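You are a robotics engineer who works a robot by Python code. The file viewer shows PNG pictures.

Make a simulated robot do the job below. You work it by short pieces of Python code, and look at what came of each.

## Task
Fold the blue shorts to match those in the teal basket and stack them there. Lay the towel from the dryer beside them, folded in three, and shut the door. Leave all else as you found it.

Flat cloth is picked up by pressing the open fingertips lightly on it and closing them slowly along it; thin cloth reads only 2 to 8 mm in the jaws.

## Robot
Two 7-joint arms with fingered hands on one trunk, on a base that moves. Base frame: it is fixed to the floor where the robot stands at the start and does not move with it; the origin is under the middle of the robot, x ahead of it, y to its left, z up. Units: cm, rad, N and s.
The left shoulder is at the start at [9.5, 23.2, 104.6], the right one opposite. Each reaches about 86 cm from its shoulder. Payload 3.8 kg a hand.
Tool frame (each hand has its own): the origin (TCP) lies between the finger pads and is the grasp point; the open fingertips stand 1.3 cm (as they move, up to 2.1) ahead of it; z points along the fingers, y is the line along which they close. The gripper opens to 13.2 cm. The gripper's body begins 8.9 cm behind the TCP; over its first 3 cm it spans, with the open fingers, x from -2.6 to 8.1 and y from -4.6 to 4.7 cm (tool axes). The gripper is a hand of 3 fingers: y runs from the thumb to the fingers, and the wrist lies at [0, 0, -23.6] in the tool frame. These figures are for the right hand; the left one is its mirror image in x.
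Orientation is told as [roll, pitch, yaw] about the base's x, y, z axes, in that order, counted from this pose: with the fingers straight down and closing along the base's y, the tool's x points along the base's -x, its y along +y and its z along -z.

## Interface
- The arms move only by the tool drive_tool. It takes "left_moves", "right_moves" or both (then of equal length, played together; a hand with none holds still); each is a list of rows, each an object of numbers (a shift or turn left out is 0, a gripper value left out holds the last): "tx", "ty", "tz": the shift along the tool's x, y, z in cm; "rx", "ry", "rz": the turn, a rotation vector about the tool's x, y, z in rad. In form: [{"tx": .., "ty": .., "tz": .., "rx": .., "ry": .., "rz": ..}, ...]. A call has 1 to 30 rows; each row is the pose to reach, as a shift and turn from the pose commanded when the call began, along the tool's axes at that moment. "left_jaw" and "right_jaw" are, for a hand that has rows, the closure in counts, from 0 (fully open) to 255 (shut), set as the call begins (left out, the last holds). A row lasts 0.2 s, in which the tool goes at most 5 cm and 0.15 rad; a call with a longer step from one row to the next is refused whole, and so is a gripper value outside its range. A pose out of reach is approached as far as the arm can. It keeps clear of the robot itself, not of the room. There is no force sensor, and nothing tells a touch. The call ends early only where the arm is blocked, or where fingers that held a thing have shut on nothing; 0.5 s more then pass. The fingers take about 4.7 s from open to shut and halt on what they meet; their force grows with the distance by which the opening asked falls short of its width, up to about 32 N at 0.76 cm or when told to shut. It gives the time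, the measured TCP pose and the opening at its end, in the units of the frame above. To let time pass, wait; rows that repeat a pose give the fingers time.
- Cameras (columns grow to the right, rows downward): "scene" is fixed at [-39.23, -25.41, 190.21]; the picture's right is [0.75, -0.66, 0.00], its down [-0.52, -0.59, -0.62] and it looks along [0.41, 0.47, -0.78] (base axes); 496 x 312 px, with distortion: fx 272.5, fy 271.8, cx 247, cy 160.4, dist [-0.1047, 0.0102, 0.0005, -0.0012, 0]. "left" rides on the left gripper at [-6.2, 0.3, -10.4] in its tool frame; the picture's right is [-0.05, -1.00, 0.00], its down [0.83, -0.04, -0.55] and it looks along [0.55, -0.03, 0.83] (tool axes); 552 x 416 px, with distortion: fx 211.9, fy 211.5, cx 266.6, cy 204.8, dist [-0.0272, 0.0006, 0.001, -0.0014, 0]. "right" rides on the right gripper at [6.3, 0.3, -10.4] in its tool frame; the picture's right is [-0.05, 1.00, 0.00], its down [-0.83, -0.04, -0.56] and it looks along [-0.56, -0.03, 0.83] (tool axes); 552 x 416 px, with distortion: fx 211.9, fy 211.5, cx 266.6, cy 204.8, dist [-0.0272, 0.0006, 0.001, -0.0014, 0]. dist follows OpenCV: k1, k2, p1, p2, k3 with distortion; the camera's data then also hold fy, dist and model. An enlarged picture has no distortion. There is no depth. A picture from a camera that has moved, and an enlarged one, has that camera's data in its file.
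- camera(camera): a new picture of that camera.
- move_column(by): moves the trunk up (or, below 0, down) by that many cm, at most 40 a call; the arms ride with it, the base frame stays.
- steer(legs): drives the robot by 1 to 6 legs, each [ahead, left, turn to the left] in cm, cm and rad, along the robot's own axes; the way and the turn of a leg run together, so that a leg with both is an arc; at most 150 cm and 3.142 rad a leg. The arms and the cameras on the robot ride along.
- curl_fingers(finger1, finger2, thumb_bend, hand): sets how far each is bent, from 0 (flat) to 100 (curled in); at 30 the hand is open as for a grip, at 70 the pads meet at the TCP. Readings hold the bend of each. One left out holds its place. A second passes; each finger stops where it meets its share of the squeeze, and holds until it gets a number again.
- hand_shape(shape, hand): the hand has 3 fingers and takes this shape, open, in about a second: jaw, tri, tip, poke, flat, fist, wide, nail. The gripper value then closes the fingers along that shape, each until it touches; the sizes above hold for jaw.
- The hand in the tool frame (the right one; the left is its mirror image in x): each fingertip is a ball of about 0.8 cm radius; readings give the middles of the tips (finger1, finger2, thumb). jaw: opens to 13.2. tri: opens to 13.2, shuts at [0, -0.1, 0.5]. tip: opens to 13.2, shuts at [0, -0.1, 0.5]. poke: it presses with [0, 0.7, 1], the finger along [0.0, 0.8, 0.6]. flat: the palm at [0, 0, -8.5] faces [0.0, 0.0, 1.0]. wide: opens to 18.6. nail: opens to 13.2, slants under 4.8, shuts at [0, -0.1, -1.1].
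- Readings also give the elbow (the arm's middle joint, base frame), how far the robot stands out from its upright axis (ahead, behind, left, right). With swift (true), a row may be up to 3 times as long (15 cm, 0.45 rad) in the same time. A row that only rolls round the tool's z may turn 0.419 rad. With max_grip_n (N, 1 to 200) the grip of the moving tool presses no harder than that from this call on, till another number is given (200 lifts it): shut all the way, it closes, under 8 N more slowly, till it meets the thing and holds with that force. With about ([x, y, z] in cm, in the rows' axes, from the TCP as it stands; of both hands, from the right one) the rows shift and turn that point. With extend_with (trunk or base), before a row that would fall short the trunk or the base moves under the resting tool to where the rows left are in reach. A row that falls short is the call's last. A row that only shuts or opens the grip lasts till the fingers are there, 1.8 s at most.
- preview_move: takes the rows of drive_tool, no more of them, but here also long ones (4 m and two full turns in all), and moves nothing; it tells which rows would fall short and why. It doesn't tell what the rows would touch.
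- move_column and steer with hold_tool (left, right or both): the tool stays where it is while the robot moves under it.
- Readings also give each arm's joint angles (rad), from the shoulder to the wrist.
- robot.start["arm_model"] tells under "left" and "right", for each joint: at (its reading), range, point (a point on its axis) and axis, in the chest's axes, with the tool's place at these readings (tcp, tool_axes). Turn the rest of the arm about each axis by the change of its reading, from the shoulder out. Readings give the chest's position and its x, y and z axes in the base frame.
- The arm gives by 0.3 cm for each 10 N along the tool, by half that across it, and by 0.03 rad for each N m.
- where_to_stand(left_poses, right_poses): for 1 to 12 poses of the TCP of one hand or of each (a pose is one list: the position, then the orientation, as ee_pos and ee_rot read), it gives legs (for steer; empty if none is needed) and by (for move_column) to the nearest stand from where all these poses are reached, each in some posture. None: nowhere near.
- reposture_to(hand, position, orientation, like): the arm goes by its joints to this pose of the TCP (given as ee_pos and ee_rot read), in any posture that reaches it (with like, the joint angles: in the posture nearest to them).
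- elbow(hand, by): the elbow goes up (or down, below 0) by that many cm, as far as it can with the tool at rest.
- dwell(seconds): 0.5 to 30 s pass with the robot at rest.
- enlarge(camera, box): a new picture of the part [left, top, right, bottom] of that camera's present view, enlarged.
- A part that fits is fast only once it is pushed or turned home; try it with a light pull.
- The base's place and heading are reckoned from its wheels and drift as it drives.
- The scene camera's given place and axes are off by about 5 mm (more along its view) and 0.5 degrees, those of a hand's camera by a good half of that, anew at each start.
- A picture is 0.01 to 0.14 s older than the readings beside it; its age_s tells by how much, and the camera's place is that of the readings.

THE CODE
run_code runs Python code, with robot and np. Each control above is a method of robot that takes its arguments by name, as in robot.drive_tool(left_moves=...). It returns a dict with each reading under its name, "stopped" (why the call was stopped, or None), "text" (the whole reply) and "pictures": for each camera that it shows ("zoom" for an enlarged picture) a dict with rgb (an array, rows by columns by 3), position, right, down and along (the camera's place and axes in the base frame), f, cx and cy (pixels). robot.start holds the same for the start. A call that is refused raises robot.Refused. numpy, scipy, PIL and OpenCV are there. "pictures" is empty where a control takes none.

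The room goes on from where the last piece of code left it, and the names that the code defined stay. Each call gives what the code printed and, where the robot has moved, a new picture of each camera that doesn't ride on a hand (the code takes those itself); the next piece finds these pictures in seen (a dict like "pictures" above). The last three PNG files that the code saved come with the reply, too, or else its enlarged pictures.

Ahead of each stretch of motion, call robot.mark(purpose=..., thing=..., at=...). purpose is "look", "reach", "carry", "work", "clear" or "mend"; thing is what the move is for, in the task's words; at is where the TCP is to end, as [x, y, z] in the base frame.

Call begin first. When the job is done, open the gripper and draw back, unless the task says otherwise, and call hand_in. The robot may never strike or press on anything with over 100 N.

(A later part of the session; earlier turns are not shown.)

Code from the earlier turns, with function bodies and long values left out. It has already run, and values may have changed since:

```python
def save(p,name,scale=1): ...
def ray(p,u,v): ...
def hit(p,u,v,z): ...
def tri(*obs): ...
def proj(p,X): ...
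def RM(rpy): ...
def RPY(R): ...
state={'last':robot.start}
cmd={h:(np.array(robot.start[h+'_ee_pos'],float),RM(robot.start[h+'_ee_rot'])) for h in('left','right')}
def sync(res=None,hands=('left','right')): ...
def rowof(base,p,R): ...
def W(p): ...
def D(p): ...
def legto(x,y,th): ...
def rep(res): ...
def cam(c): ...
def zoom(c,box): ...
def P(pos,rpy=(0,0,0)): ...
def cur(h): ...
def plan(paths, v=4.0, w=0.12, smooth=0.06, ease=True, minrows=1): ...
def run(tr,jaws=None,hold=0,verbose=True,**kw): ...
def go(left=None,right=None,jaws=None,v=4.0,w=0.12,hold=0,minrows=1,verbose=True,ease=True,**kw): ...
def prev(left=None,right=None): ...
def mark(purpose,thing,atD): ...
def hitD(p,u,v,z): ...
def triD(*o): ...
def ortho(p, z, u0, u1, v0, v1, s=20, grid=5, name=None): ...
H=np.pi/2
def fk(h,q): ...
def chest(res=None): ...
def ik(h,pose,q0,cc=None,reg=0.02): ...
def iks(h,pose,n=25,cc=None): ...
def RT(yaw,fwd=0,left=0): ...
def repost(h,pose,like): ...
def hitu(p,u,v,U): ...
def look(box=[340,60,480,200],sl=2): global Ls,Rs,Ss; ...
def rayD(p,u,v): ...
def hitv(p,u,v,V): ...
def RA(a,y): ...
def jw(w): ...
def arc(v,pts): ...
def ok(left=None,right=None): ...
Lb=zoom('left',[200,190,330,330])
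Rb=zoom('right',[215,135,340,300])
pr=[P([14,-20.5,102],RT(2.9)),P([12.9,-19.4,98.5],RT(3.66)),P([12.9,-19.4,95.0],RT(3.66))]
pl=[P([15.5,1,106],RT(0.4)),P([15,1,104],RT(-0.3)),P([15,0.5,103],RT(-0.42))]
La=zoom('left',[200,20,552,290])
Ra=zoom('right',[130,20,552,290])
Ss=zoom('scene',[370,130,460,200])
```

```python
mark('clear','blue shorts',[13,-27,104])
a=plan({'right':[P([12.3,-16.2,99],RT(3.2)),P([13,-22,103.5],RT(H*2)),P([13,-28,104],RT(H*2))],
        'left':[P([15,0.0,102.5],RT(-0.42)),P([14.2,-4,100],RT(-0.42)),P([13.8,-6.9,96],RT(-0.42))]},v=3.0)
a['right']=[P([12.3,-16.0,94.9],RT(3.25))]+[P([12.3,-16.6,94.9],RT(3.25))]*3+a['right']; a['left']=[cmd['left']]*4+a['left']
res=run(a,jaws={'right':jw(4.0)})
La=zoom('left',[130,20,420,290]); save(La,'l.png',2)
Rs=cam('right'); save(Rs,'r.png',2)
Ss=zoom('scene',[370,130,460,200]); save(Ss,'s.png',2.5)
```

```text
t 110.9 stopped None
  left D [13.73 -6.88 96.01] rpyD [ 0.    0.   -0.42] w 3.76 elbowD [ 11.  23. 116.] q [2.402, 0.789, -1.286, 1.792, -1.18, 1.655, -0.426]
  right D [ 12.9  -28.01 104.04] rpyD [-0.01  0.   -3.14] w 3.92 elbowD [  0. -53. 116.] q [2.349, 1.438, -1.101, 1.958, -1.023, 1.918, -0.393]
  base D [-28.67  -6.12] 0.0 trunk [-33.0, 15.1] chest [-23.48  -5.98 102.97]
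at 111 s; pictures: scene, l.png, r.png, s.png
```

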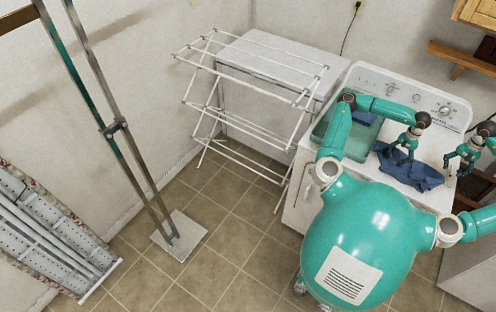

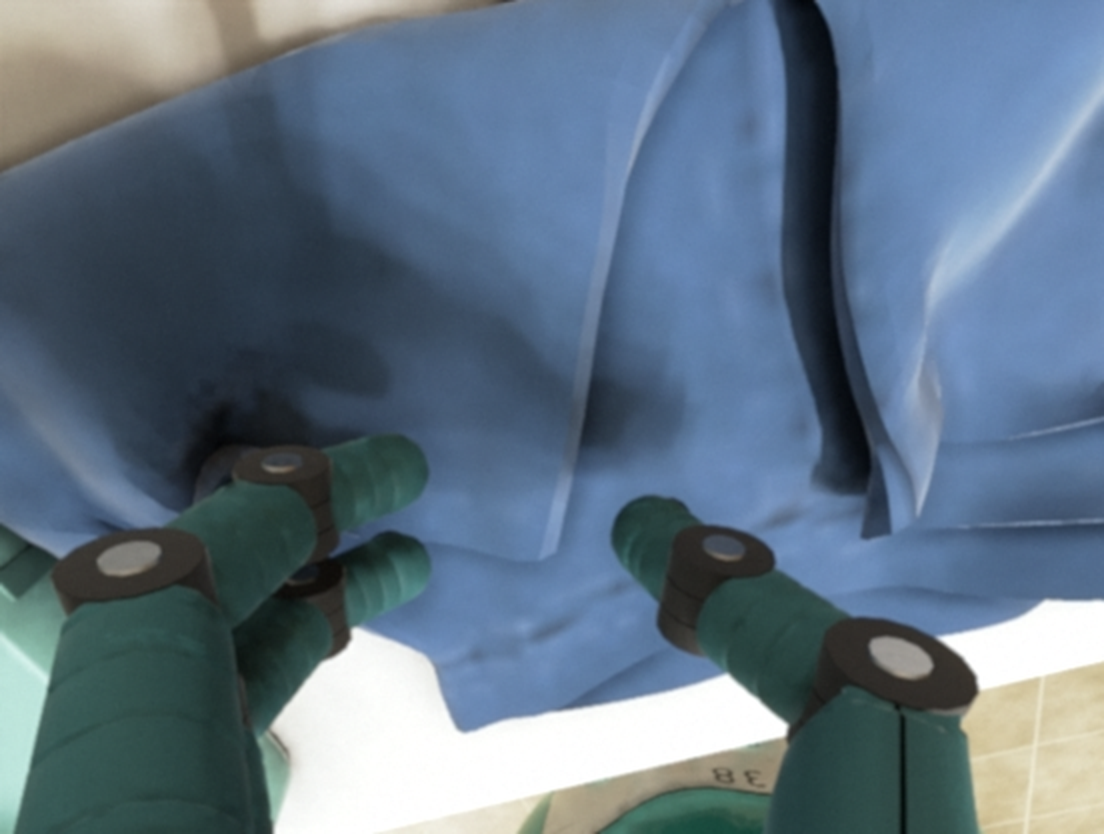

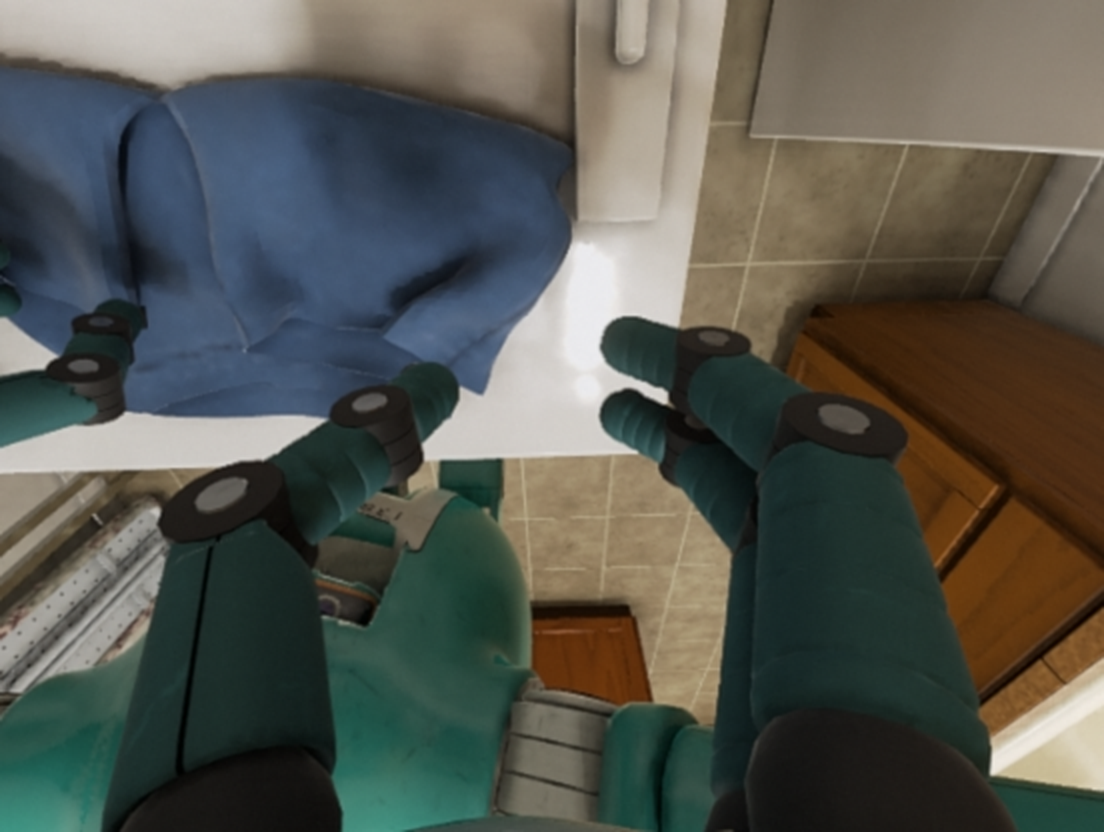

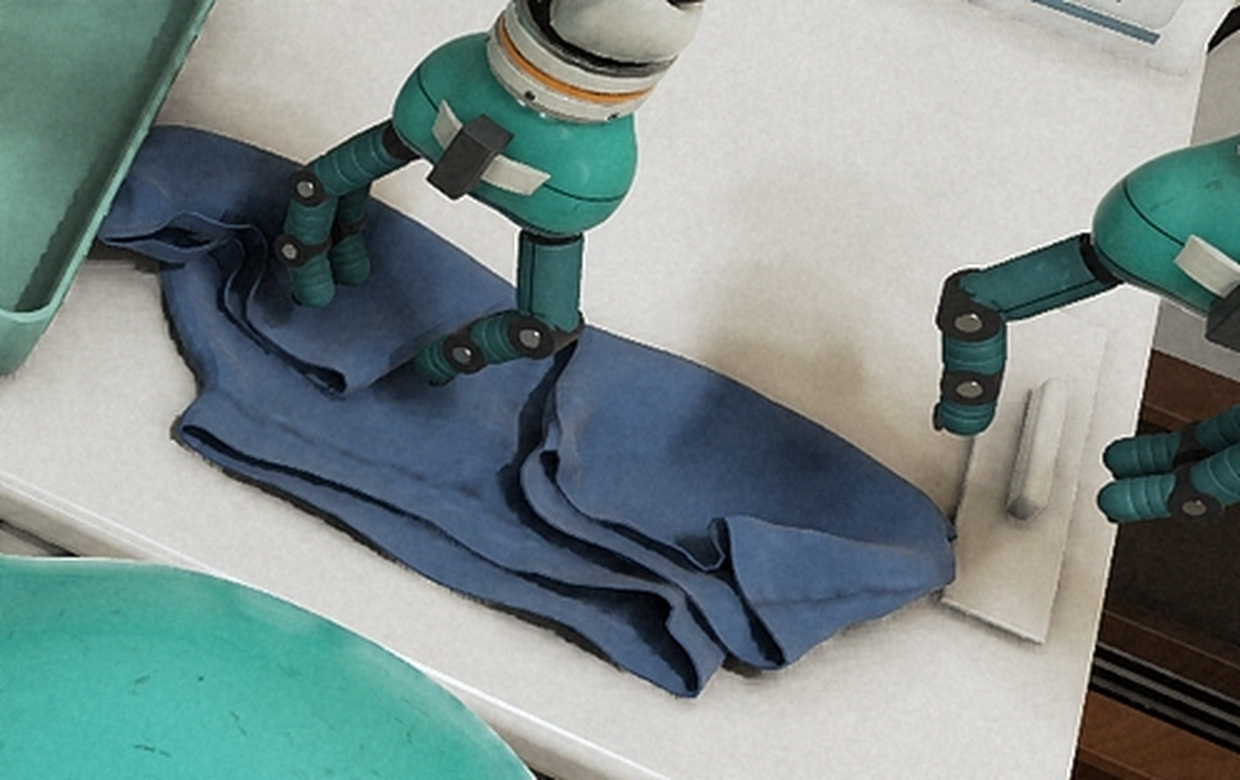

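```python
mark('work','blue shorts (straighten left leg)',[12.8,-10.6,94.8])
res=go(left=P([13.8,-6.9,93.75],RT(-0.42)),v=1.6,verbose=False)
res=run({'left':[cmd['left']]*6},jaws={'left':255}); print(res['left_fingertips'])
La=zoom('left',[130,20,420,290]); save(La,'l.png',2)
Ss=zoom('scene',[370,130,430,180]); save(Ss,'s.png',2.5)
```

```text
t 114.9 stopped None
  left D [13.75 -6.88 93.78] rpyD [ 0.    0.   -0.42] w 0.0 elbowD [ 11.  23. 115.] q [2.377, 0.791, -1.319, 1.824, -1.21, 1.609, -0.417]
  right D [ 12.91 -27.96 104.04] rpyD [-0.01  0.   -3.14] w 3.92 elbowD [  0. -52. 116.] q [2.349, 1.435, -1.103, 1.958, -1.025, 1.918, -0.389]
  base D [-28.67  -6.12] 0.0 trunk [-33.0, 15.1] chest [-23.48  -5.98 102.98]
[[-1.19, 0.31, 0.57], [1.13, 0.35, 0.56], [-0.01, -0.72, 0.5]]
at 115 s; pictures: scene, l.png, s.png
```

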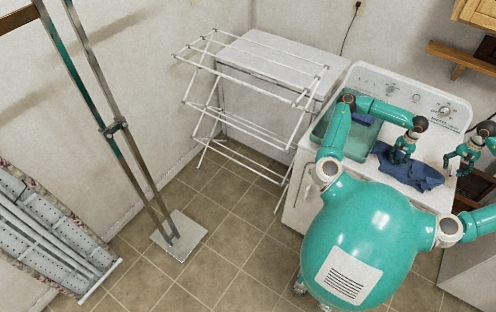

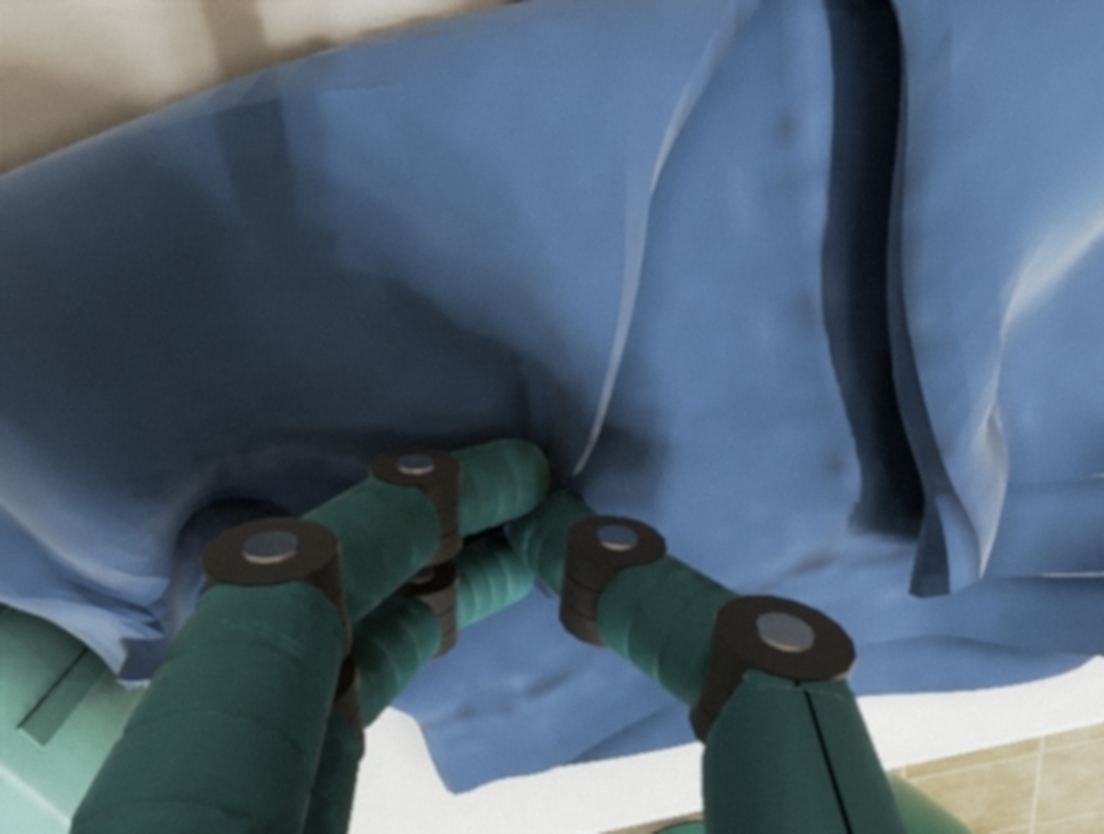

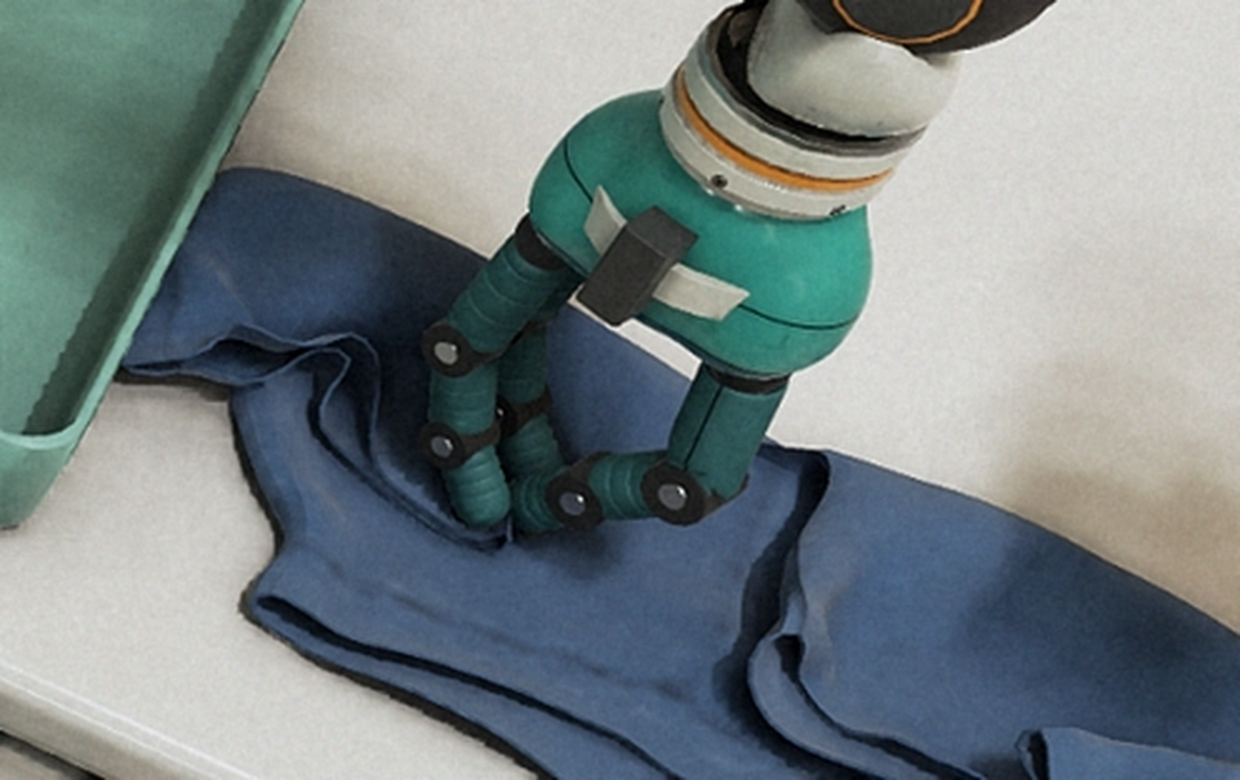

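```python
La=zoom('left',[225,140,335,230]); save(La,'l.png',2)
Ra=zoom('right',[0,80,110,200]); save(Ra,'r.png',2)
Sa=zoom('scene',[383,150,411,172]); save(Sa,'s.png',2.5)
```

```text
at 115 s; pictures: l.png, r.png, s.png
```

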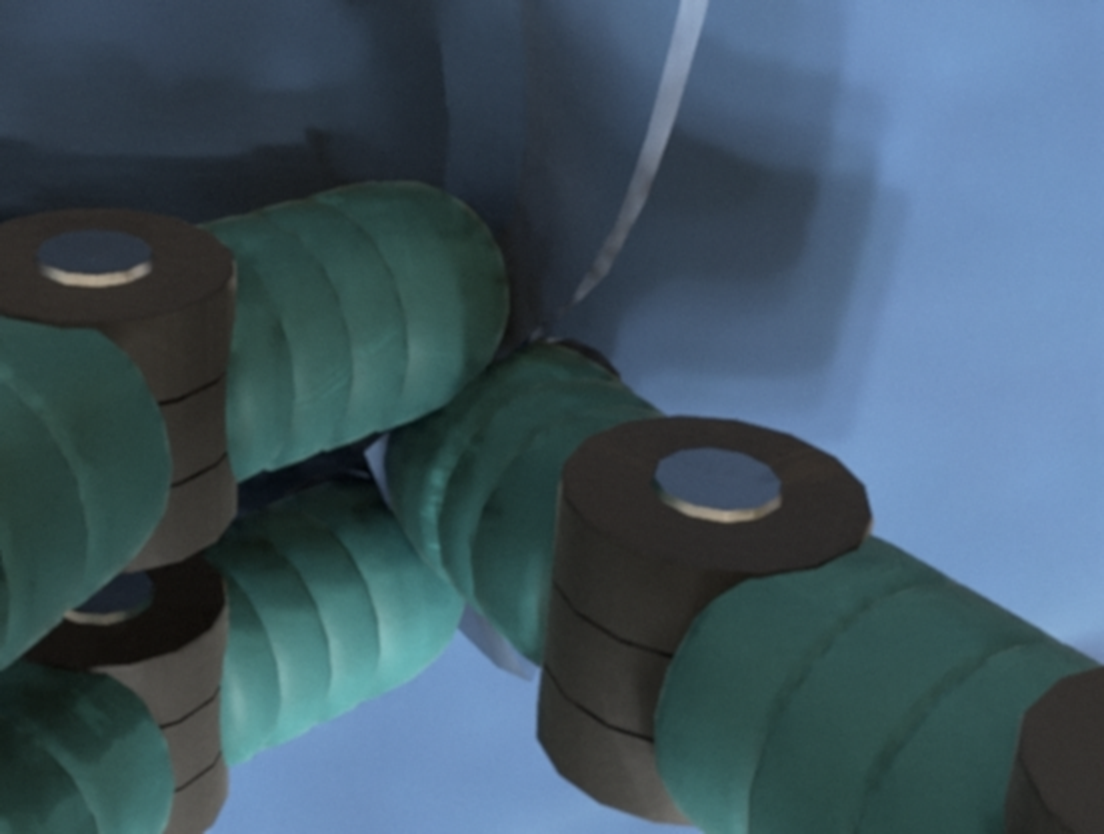

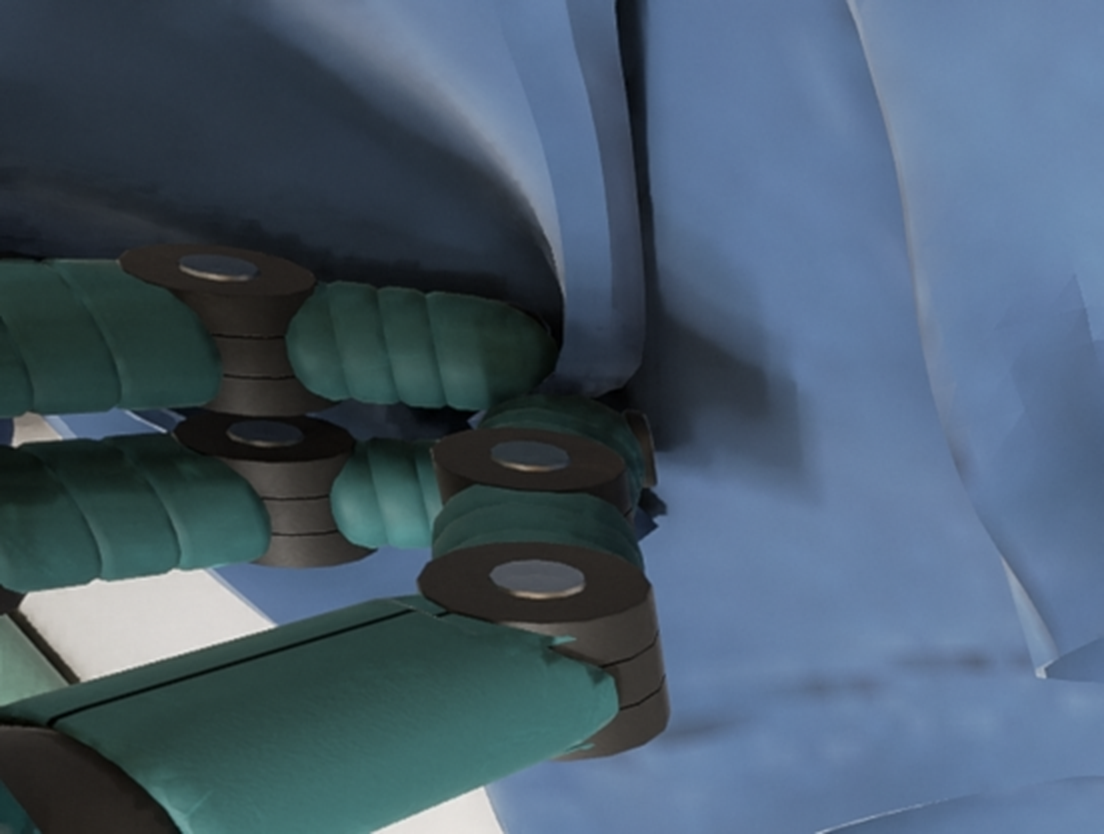

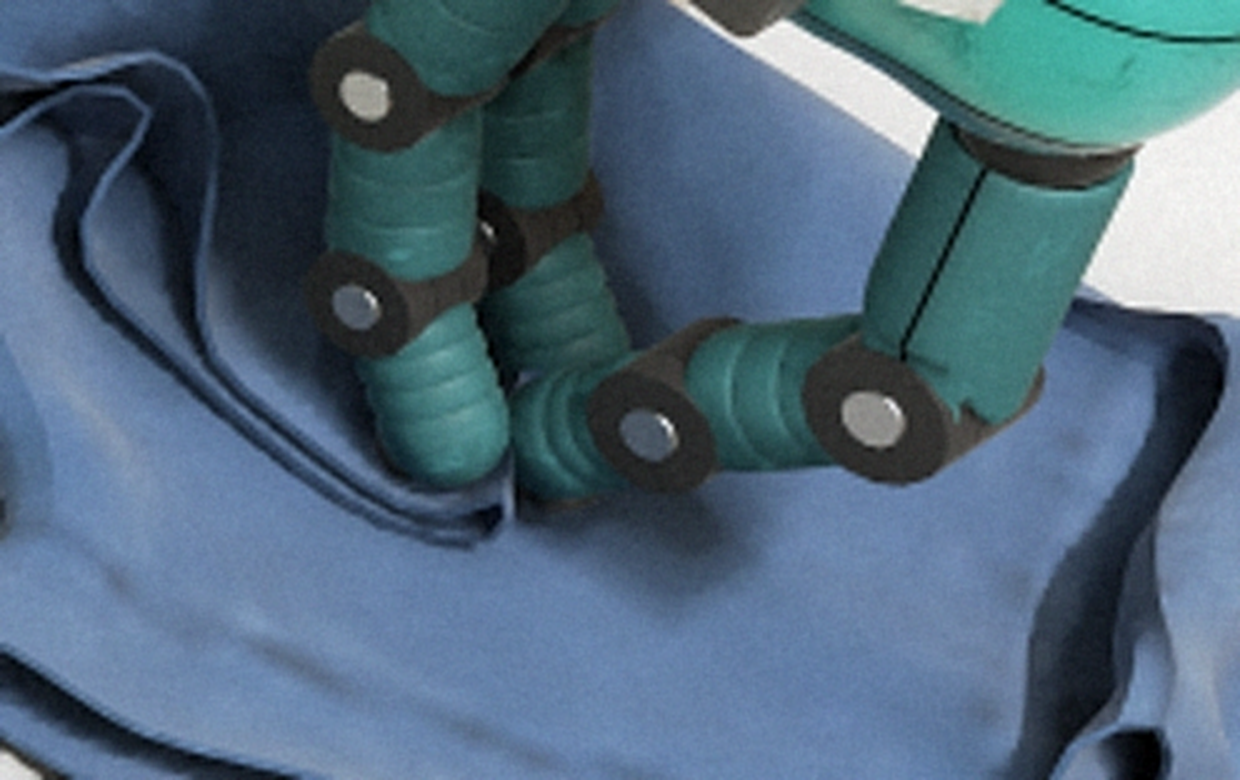

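```python
res=go(left=[P([13.2,-9,94.1],RT(-0.32)),P([12.9,-11.3,94.1],RT(-0.2))],v=1.2)
La=zoom('left',[60,20,420,290]); save(La,'l.png',2)
Ss=zoom('scene',[370,130,460,200]); save(Ss,'s.png',2.5)
```

```text
t 116.5 stopped None
  left D [ 12.89 -11.27  94.11] rpyD [-0.01 -0.   -0.2 ] w 0.0 elbowD [ 11.  19. 116.] q [2.426, 0.668, -1.34, 1.735, -1.197, 1.587, -0.161]
  right D [ 12.92 -27.94 104.04] rpyD [-0.01  0.   -3.14] w 3.92 elbowD [  0. -52. 116.] q [2.349, 1.435, -1.103, 1.958, -1.025, 1.918, -0.389]
  base D [-28.67  -6.12] 0.0 trunk [-33.0, 15.1] chest [-23.48  -5.97 102.98]
at 117 s; pictures: scene, l.png, s.png
```

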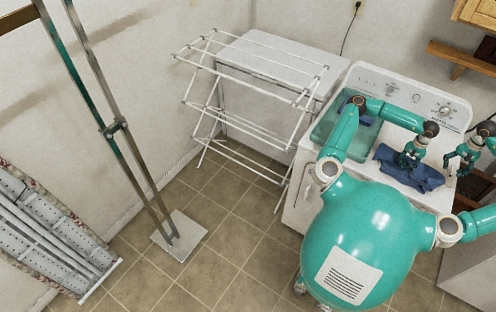

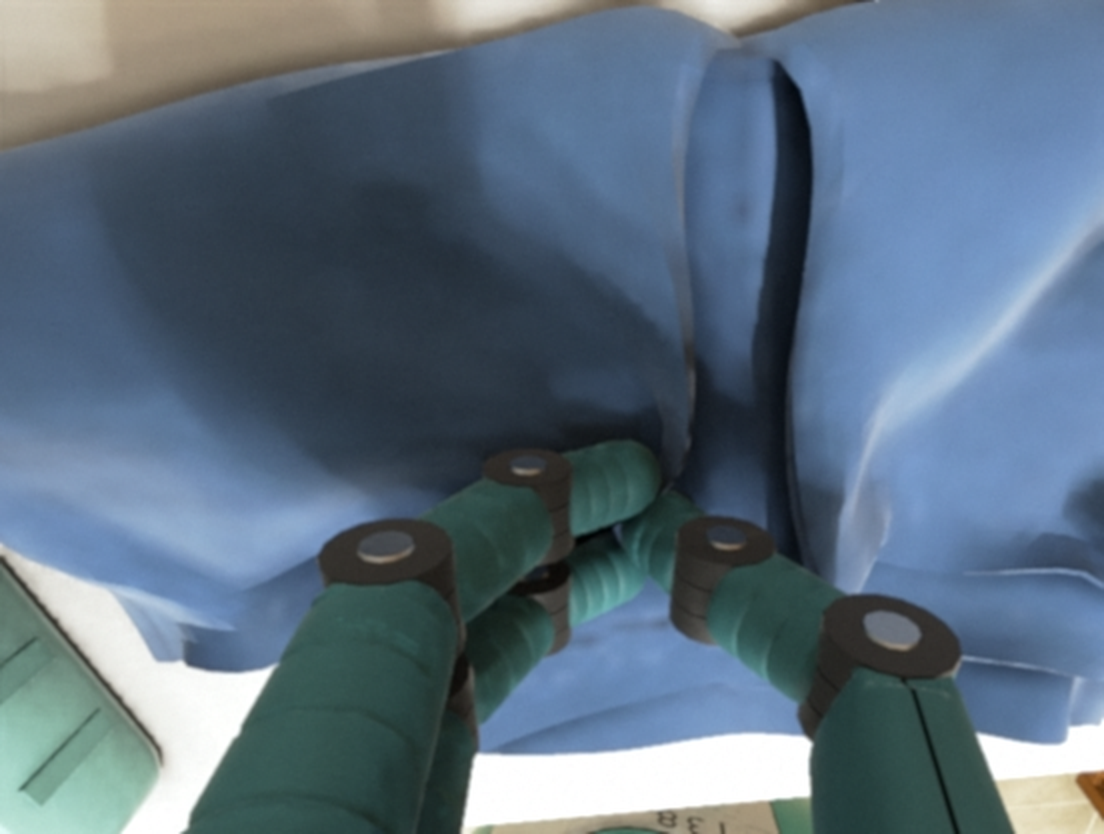

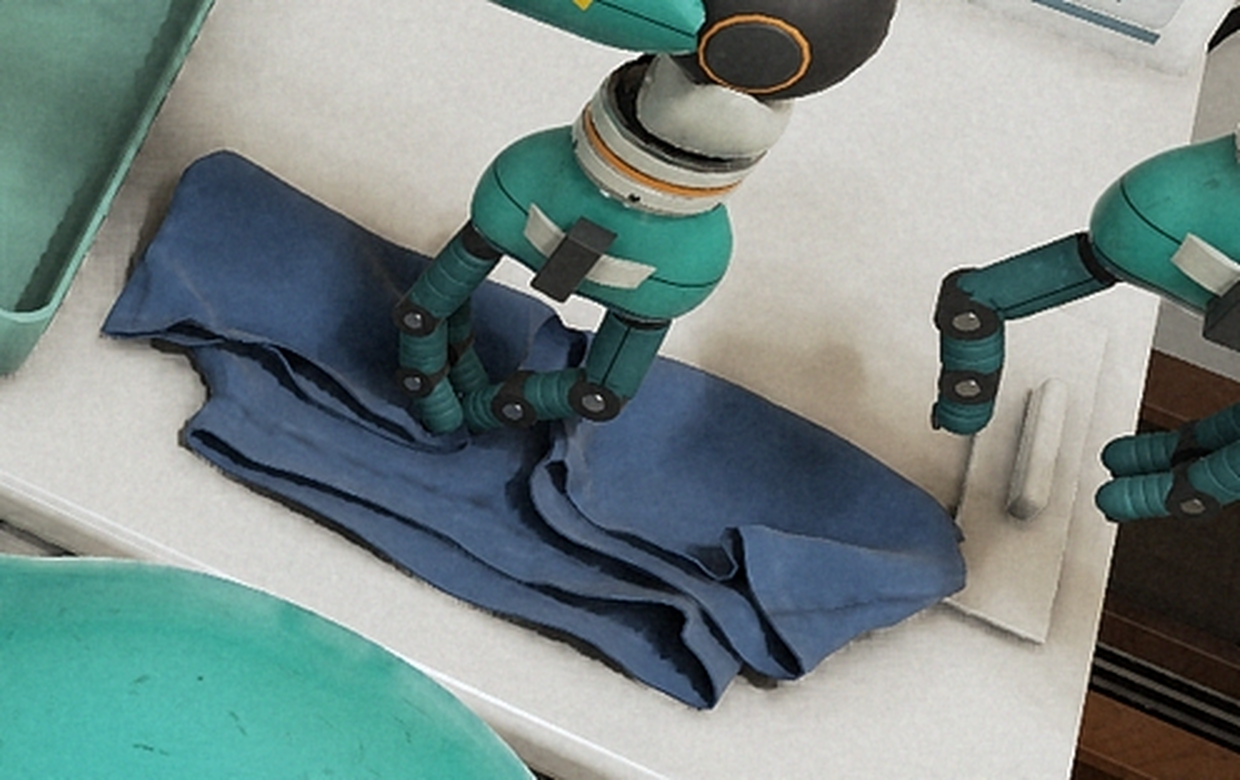

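```python
Rs=cam('right'); Ra=zoom('right',[130,20,330,230]); save(Ra,'r.png',2)
ortho(Rs,92.5,0,26,-36,-8,s=30,name='o.png')
q=state['last']['right_joint angles']
for pos,yw,l_ in [([12.5,-26,93.5],2.63,0),([12.5,-14,106],3.14,-0.1),([12.5,-1,97],3.6,-0.5),([12.5,-1,97],3.6,-0.3)]:
    q,e,m,el=ik('right',P(pos,RT(yw,0,l_)),q); print(pos,q,round(e,2),round(m,2),el)
```

```text
[12.5, -26, 93.5] [ 2.28  1.45 -1.31  2.17 -1.16  1.63  0.19] 0.0 0.34 [  0.44 -53.2  114.17]
[12.5, -14, 106] [ 2.65  1.   -1.37  1.77 -0.96  1.84 -0.17] 0.0 0.17 [  5.44 -39.9  122.78]
[12.5, -1, 97] [ 2.73  0.33 -1.69  1.34 -0.96  1.87 -0.59] 0.0 0.14 [  6.35 -18.66 121.67]
[12.5, -1, 97] [ 2.65  0.48 -1.55  1.49 -1.02  1.77 -0.52] 0.0 0.24 [  8.21 -23.57 121.07]
at 117 s; pictures: r.png, o.png
```

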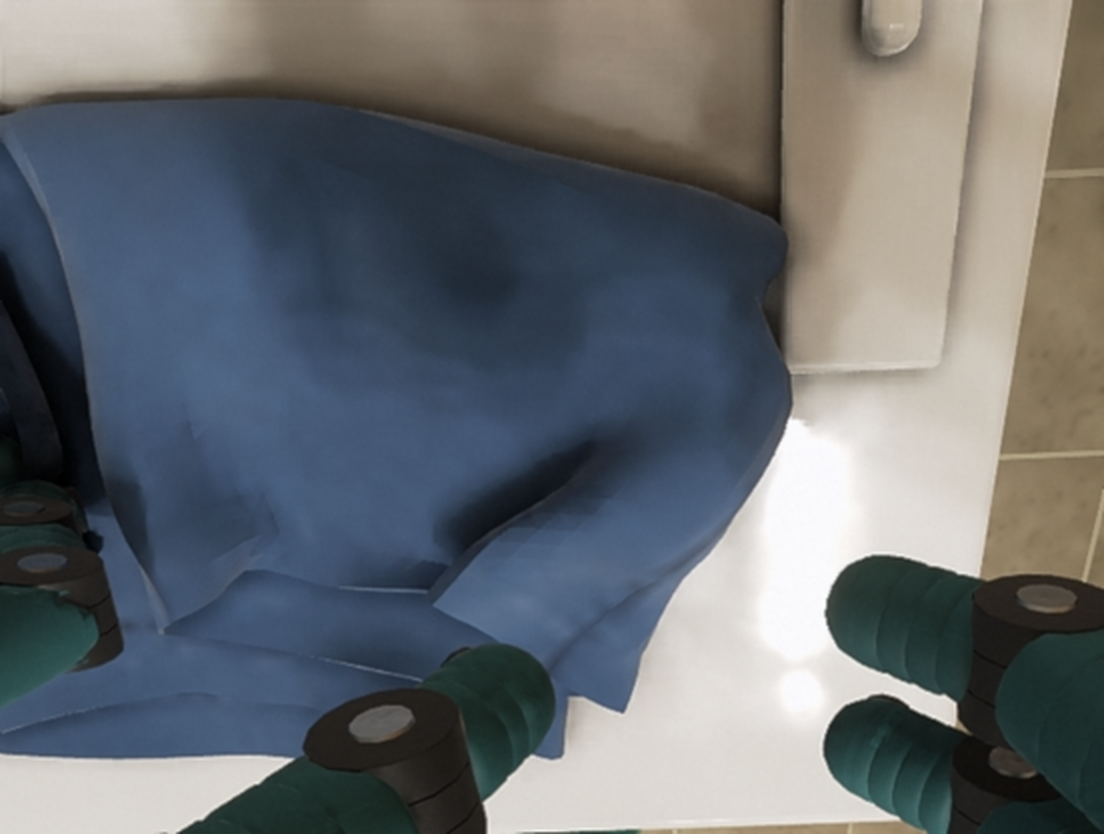

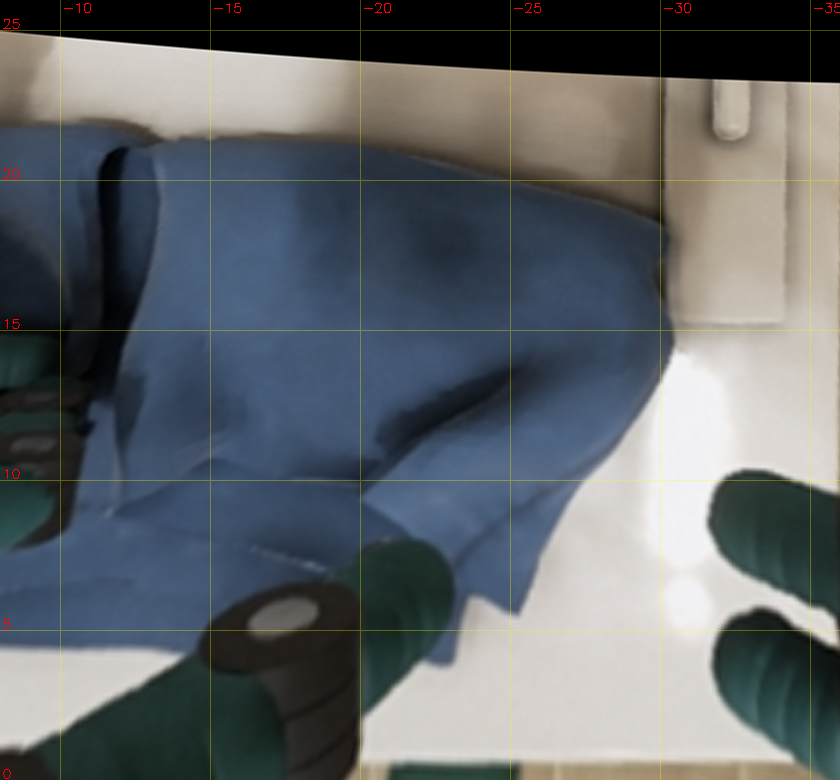

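```python
mark('reach','blue shorts (right edge)',[12.1,-26.1,93.4])
RE=RT(2.6,0.03,0.05)
a=plan({'left':[P([13,-11,98],RT(-0.2)),P([15,-2,104],RT(0.5)),P([16,8,106],RT(1.2)),P([16,12,106],RT(H,0,-0.15))],
        'right':[P([12.7,-27.5,102.5],RT(3.0)),P([12.2,-26.4,99],RT(2.7,0.02,0.04)),P([12.1,-26.1,96],RE),P([12.1,-26.1,93.9],RE)]},v=3.5,w=0.14)
a={h:[cmd[h]]*3+a[h] for h in a}
res=run(a,jaws={'left':jw(2.5),'right':jw(5.5)})
res=go(right=P([12.1,-26.1,93.3],RE),v=1.5)
Ra=zoom('right',[100,50,430,290]); save(Ra,'r.png',2)
Ss=zoom('scene',[370,130,460,205]); save(Ss,'s.png',2.5)
Ls=cam('left'); save(Ls,'l.png',2)
```

```text
t 121.4 stopped None
  left D [ 15.96  11.97 106.01] rpyD [-0.    0.16  1.57] w 2.52 elbowD [ -0.  39. 120.] q [2.625, 1.4, -1.463, 1.817, -0.925, 1.707, 1.063]
  right D [ 12.03 -26.03  93.94] rpyD [-0.06  0.    2.6 ] w 5.44 elbowD [ -1. -54. 114.] q [2.222, 1.503, -1.225, 2.217, -1.166, 1.606, 0.215]
  base D [-28.67  -6.13] 0.0 trunk [-33.0, 15.1] chest [-23.48  -5.98 102.94]
t 122.0 stopped None
  left D [ 15.96  12.   106.01] rpyD [-0.    0.16  1.57] w 2.52 elbowD [ -0.  39. 120.] q [2.625, 1.4, -1.463, 1.817, -0.927, 1.707, 1.061]
  right D [ 12.08 -26.    93.32] rpyD [-0.06  0.01  2.6 ] w 5.44 elbowD [ -1. -54. 113.] q [2.208, 1.504, -1.229, 2.225, -1.178, 1.593, 0.216]
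  base D [-28.67  -6.12] 0.0 trunk [-33.0, 15.1] chest [-23.47  -5.98 102.94]
at 122 s; pictures: scene, r.png, s.png, l.png
```

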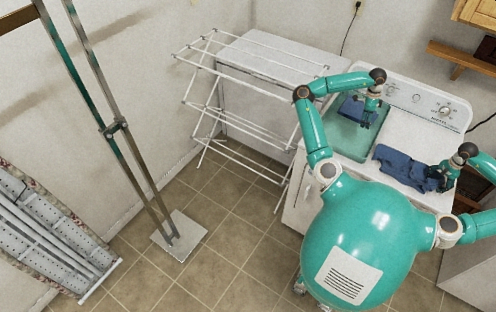

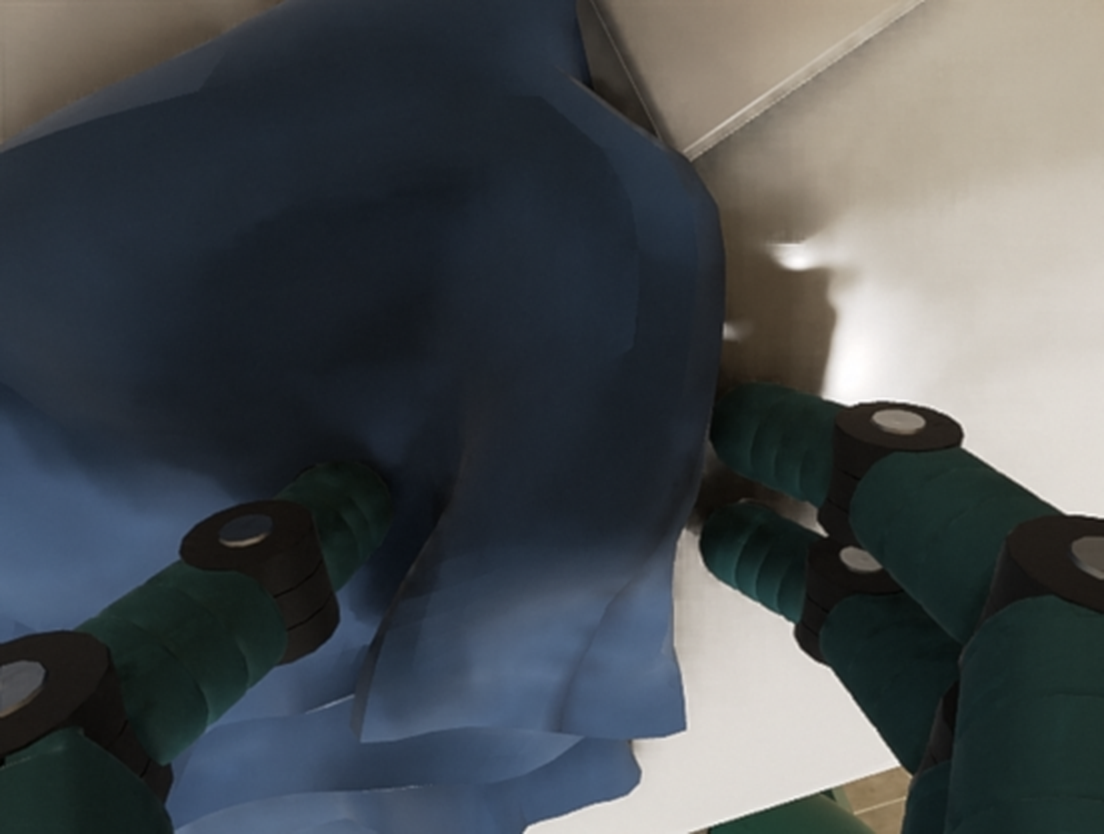

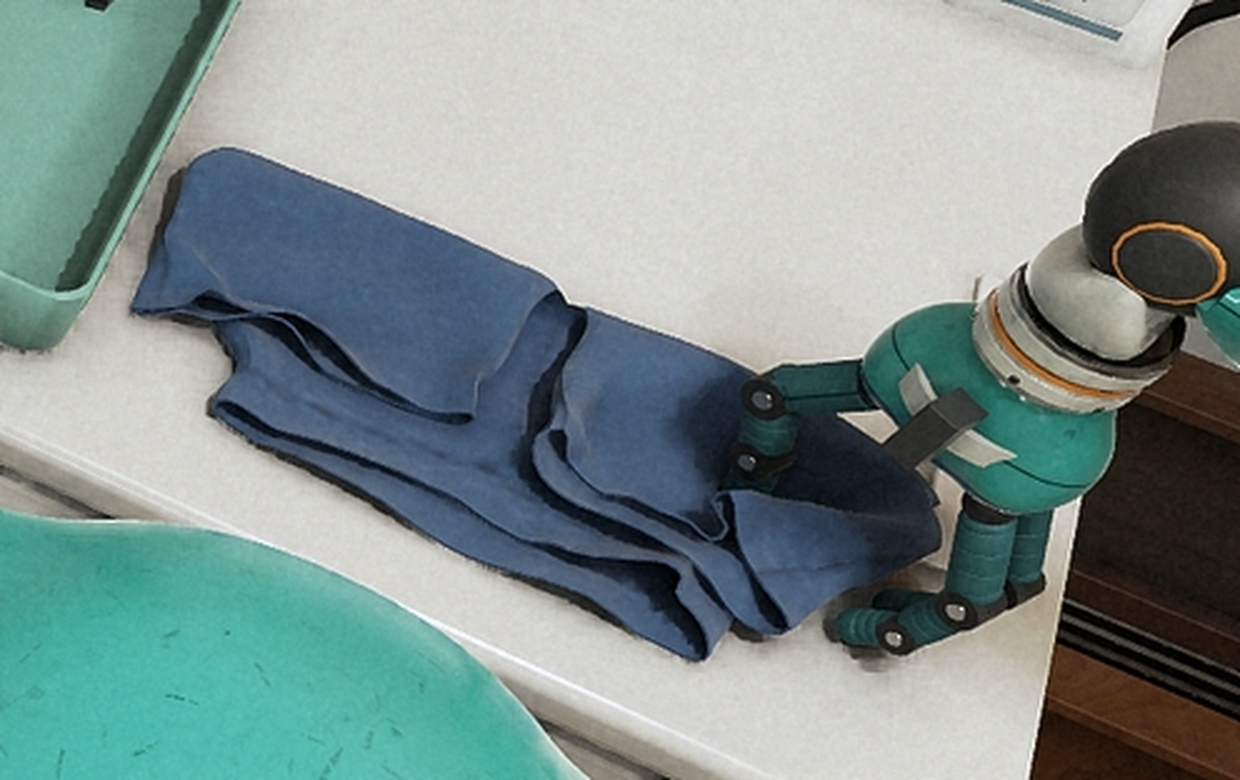

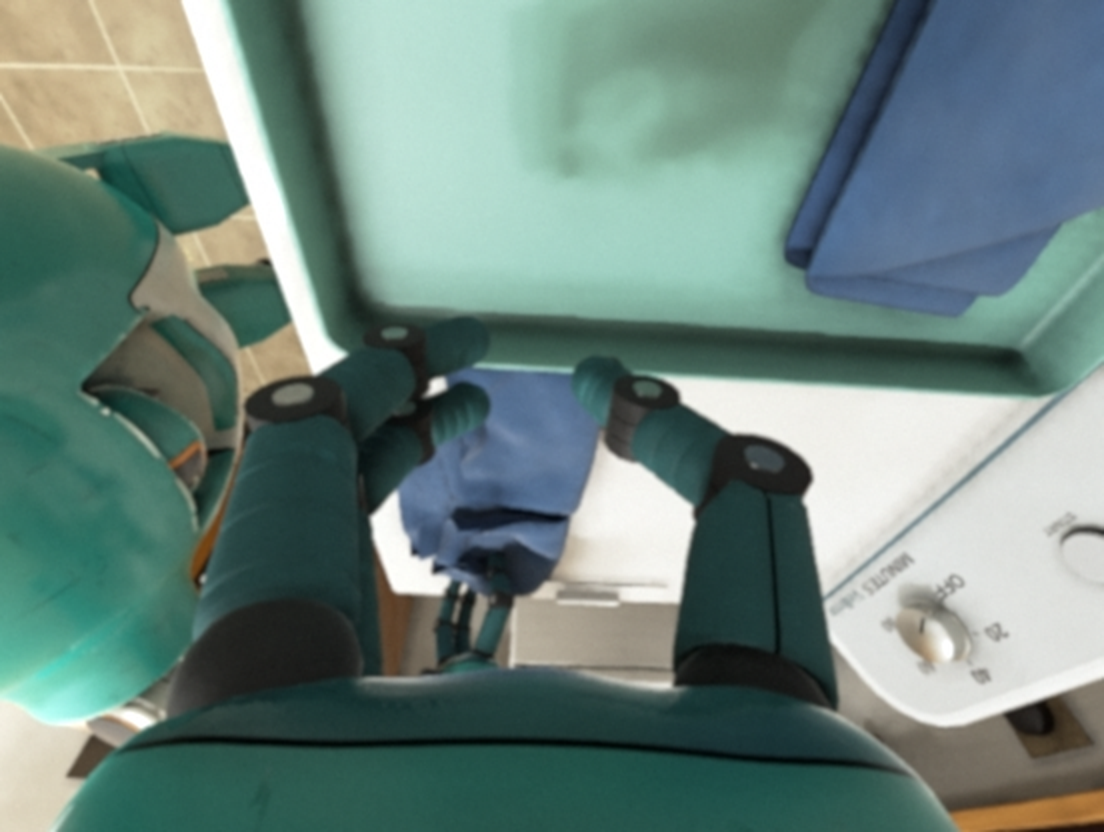

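```python
res=go(right=P([12.1,-26.1,92.95],RE),v=1.5); print(res['right_fingertips'])
```

```text
t 122.4 stopped None
  left D [ 15.94  12.01 106.03] rpyD [-0.    0.16  1.57] w 2.52 elbowD [ -0.  39. 120.] q [2.625, 1.4, -1.463, 1.817, -0.927, 1.707, 1.061]
  right D [ 12.06 -26.01  93.19] rpyD [-0.06  0.01  2.6 ] w 5.45 elbowD [ -1. -54. 113.] q [2.204, 1.503, -1.229, 2.227, -1.182, 1.592, 0.218]
  base D [-28.67  -6.12] 0.0 trunk [-33.0, 15.1] chest [-23.49  -5.97 102.95]
   right off cmd by [-0.04  0.09  0.24]
[[1.25, 3.54, 0.53], [-1.21, 3.53, 0.41], [0.04, -3.55, 0.36]]
at 122 s; pictures: scene
```

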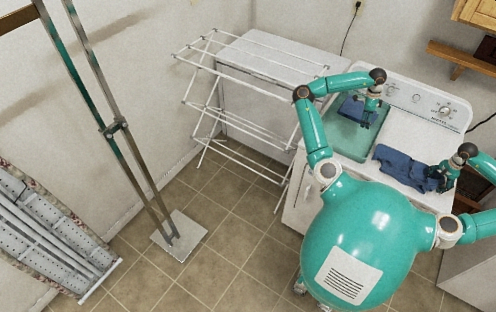

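```python
mark('work','blue shorts (fold in half)',[13.5,-4.5,97])
n_=np.array([-0.515,-0.857,0]); p0=np.array([12.1,-26.1,92.95])
rows=[P(p0-n_*min(2.5,0.28*(i+1)),RE) for i in range(10)]
res=run({'right':rows},jaws={'right':255}); print(res['right_fingertips'])
Ra=zoom('right',[100,50,430,290]); save(Ra,'r.png',2)
Ss=zoom('scene',[370,130,460,205]); save(Ss,'s.png',2.5)
```

```text
t 124.9 stopped None
  left D [ 15.94  12.01 106.02] rpyD [-0.    0.16  1.57] w 2.52 elbowD [ -0.  39. 120.] q [2.625, 1.4, -1.463, 1.817, -0.927, 1.707, 1.061]
  right D [ 13.38 -23.86  93.22] rpyD [-0.07  0.01  2.6 ] w 0.4 elbowD [  1. -53. 113.] q [2.21, 1.419, -1.23, 2.176, -1.203, 1.592, 0.251]
  base D [-28.67  -6.12] 0.0 trunk [-33.0, 15.1] chest [-23.49  -5.96 102.94]
   right off cmd by [-0.01  0.1   0.27]
[[1.24, 1.15, 0.62], [-1.18, 1.27, 0.56], [-0.03, -0.95, 0.36]]
at 125 s; pictures: scene, r.png, s.png
```

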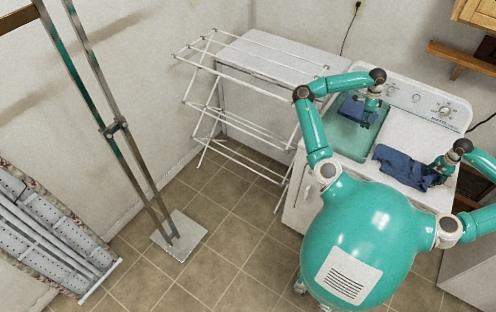

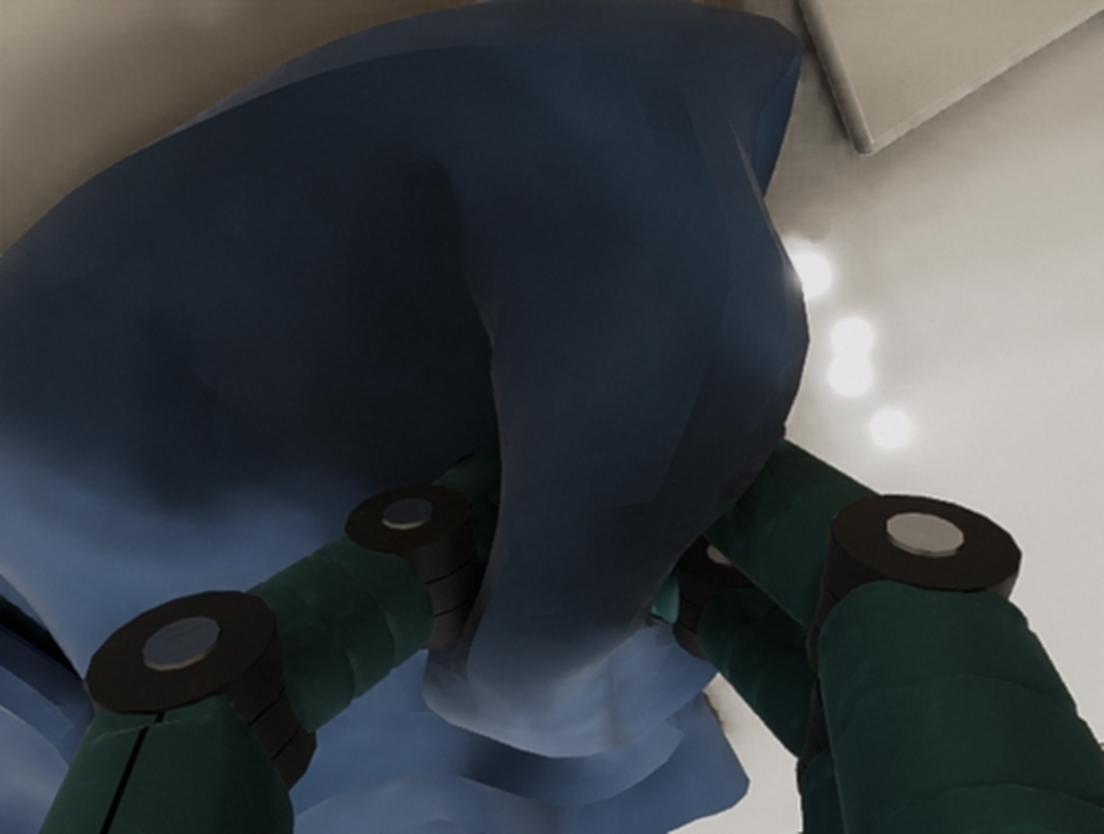

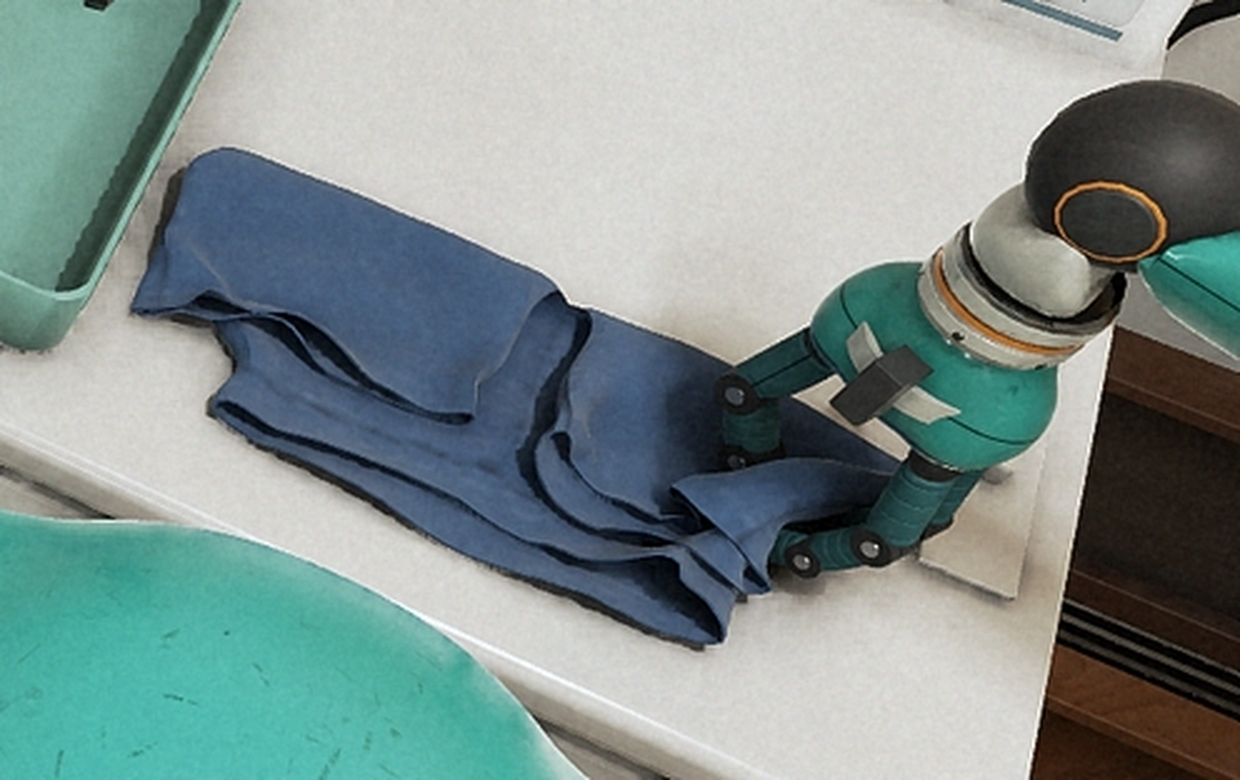

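```python
pr=[P([13.4,-23,97],RT(2.65,0.02,0.05)),P([13.4,-20.3,101],RT(2.8,0,0.0)),P([13.4,-16,103.3],RT(3.05,0,-0.08)),P([13.4,-12,103.3],RT(3.2,0,-0.15))]
if ok(None,pr):
    res=go(right=pr,v=2.2); print(res['right_fingertips'])
    Ra=cam('right'); save(Ra,'r.png',2)
    Ss=zoom('scene',[365,120,455,195]); save(Ss,'s.png',2.5)
    La=zoom('left',[170,160,370,330]); save(La,'l.png',2)
```

```text
t 127.6 stopped None
  left D [ 15.97  11.98 106.01] rpyD [-0.    0.16  1.57] w 2.52 elbowD [ -0.  39. 120.] q [2.623, 1.4, -1.464, 1.819, -0.927, 1.705, 1.059]
  right D [ 13.31 -11.9  103.31] rpyD [ 0.15 -0.01 -3.08] w 0.0 elbowD [  8. -37. 121.] q [2.574, 0.901, -1.339, 1.751, -1.031, 1.857, -0.171]
  base D [-28.67  -6.13] 0.0 trunk [-33.0, 15.1] chest [-23.51  -5.96 103.06]
[[1.19, 0.52, 0.53], [-1.21, 0.52, 0.59], [0.05, -1.09, 0.34]]
at 128 s; pictures: scene, r.png, s.png, l.png
```

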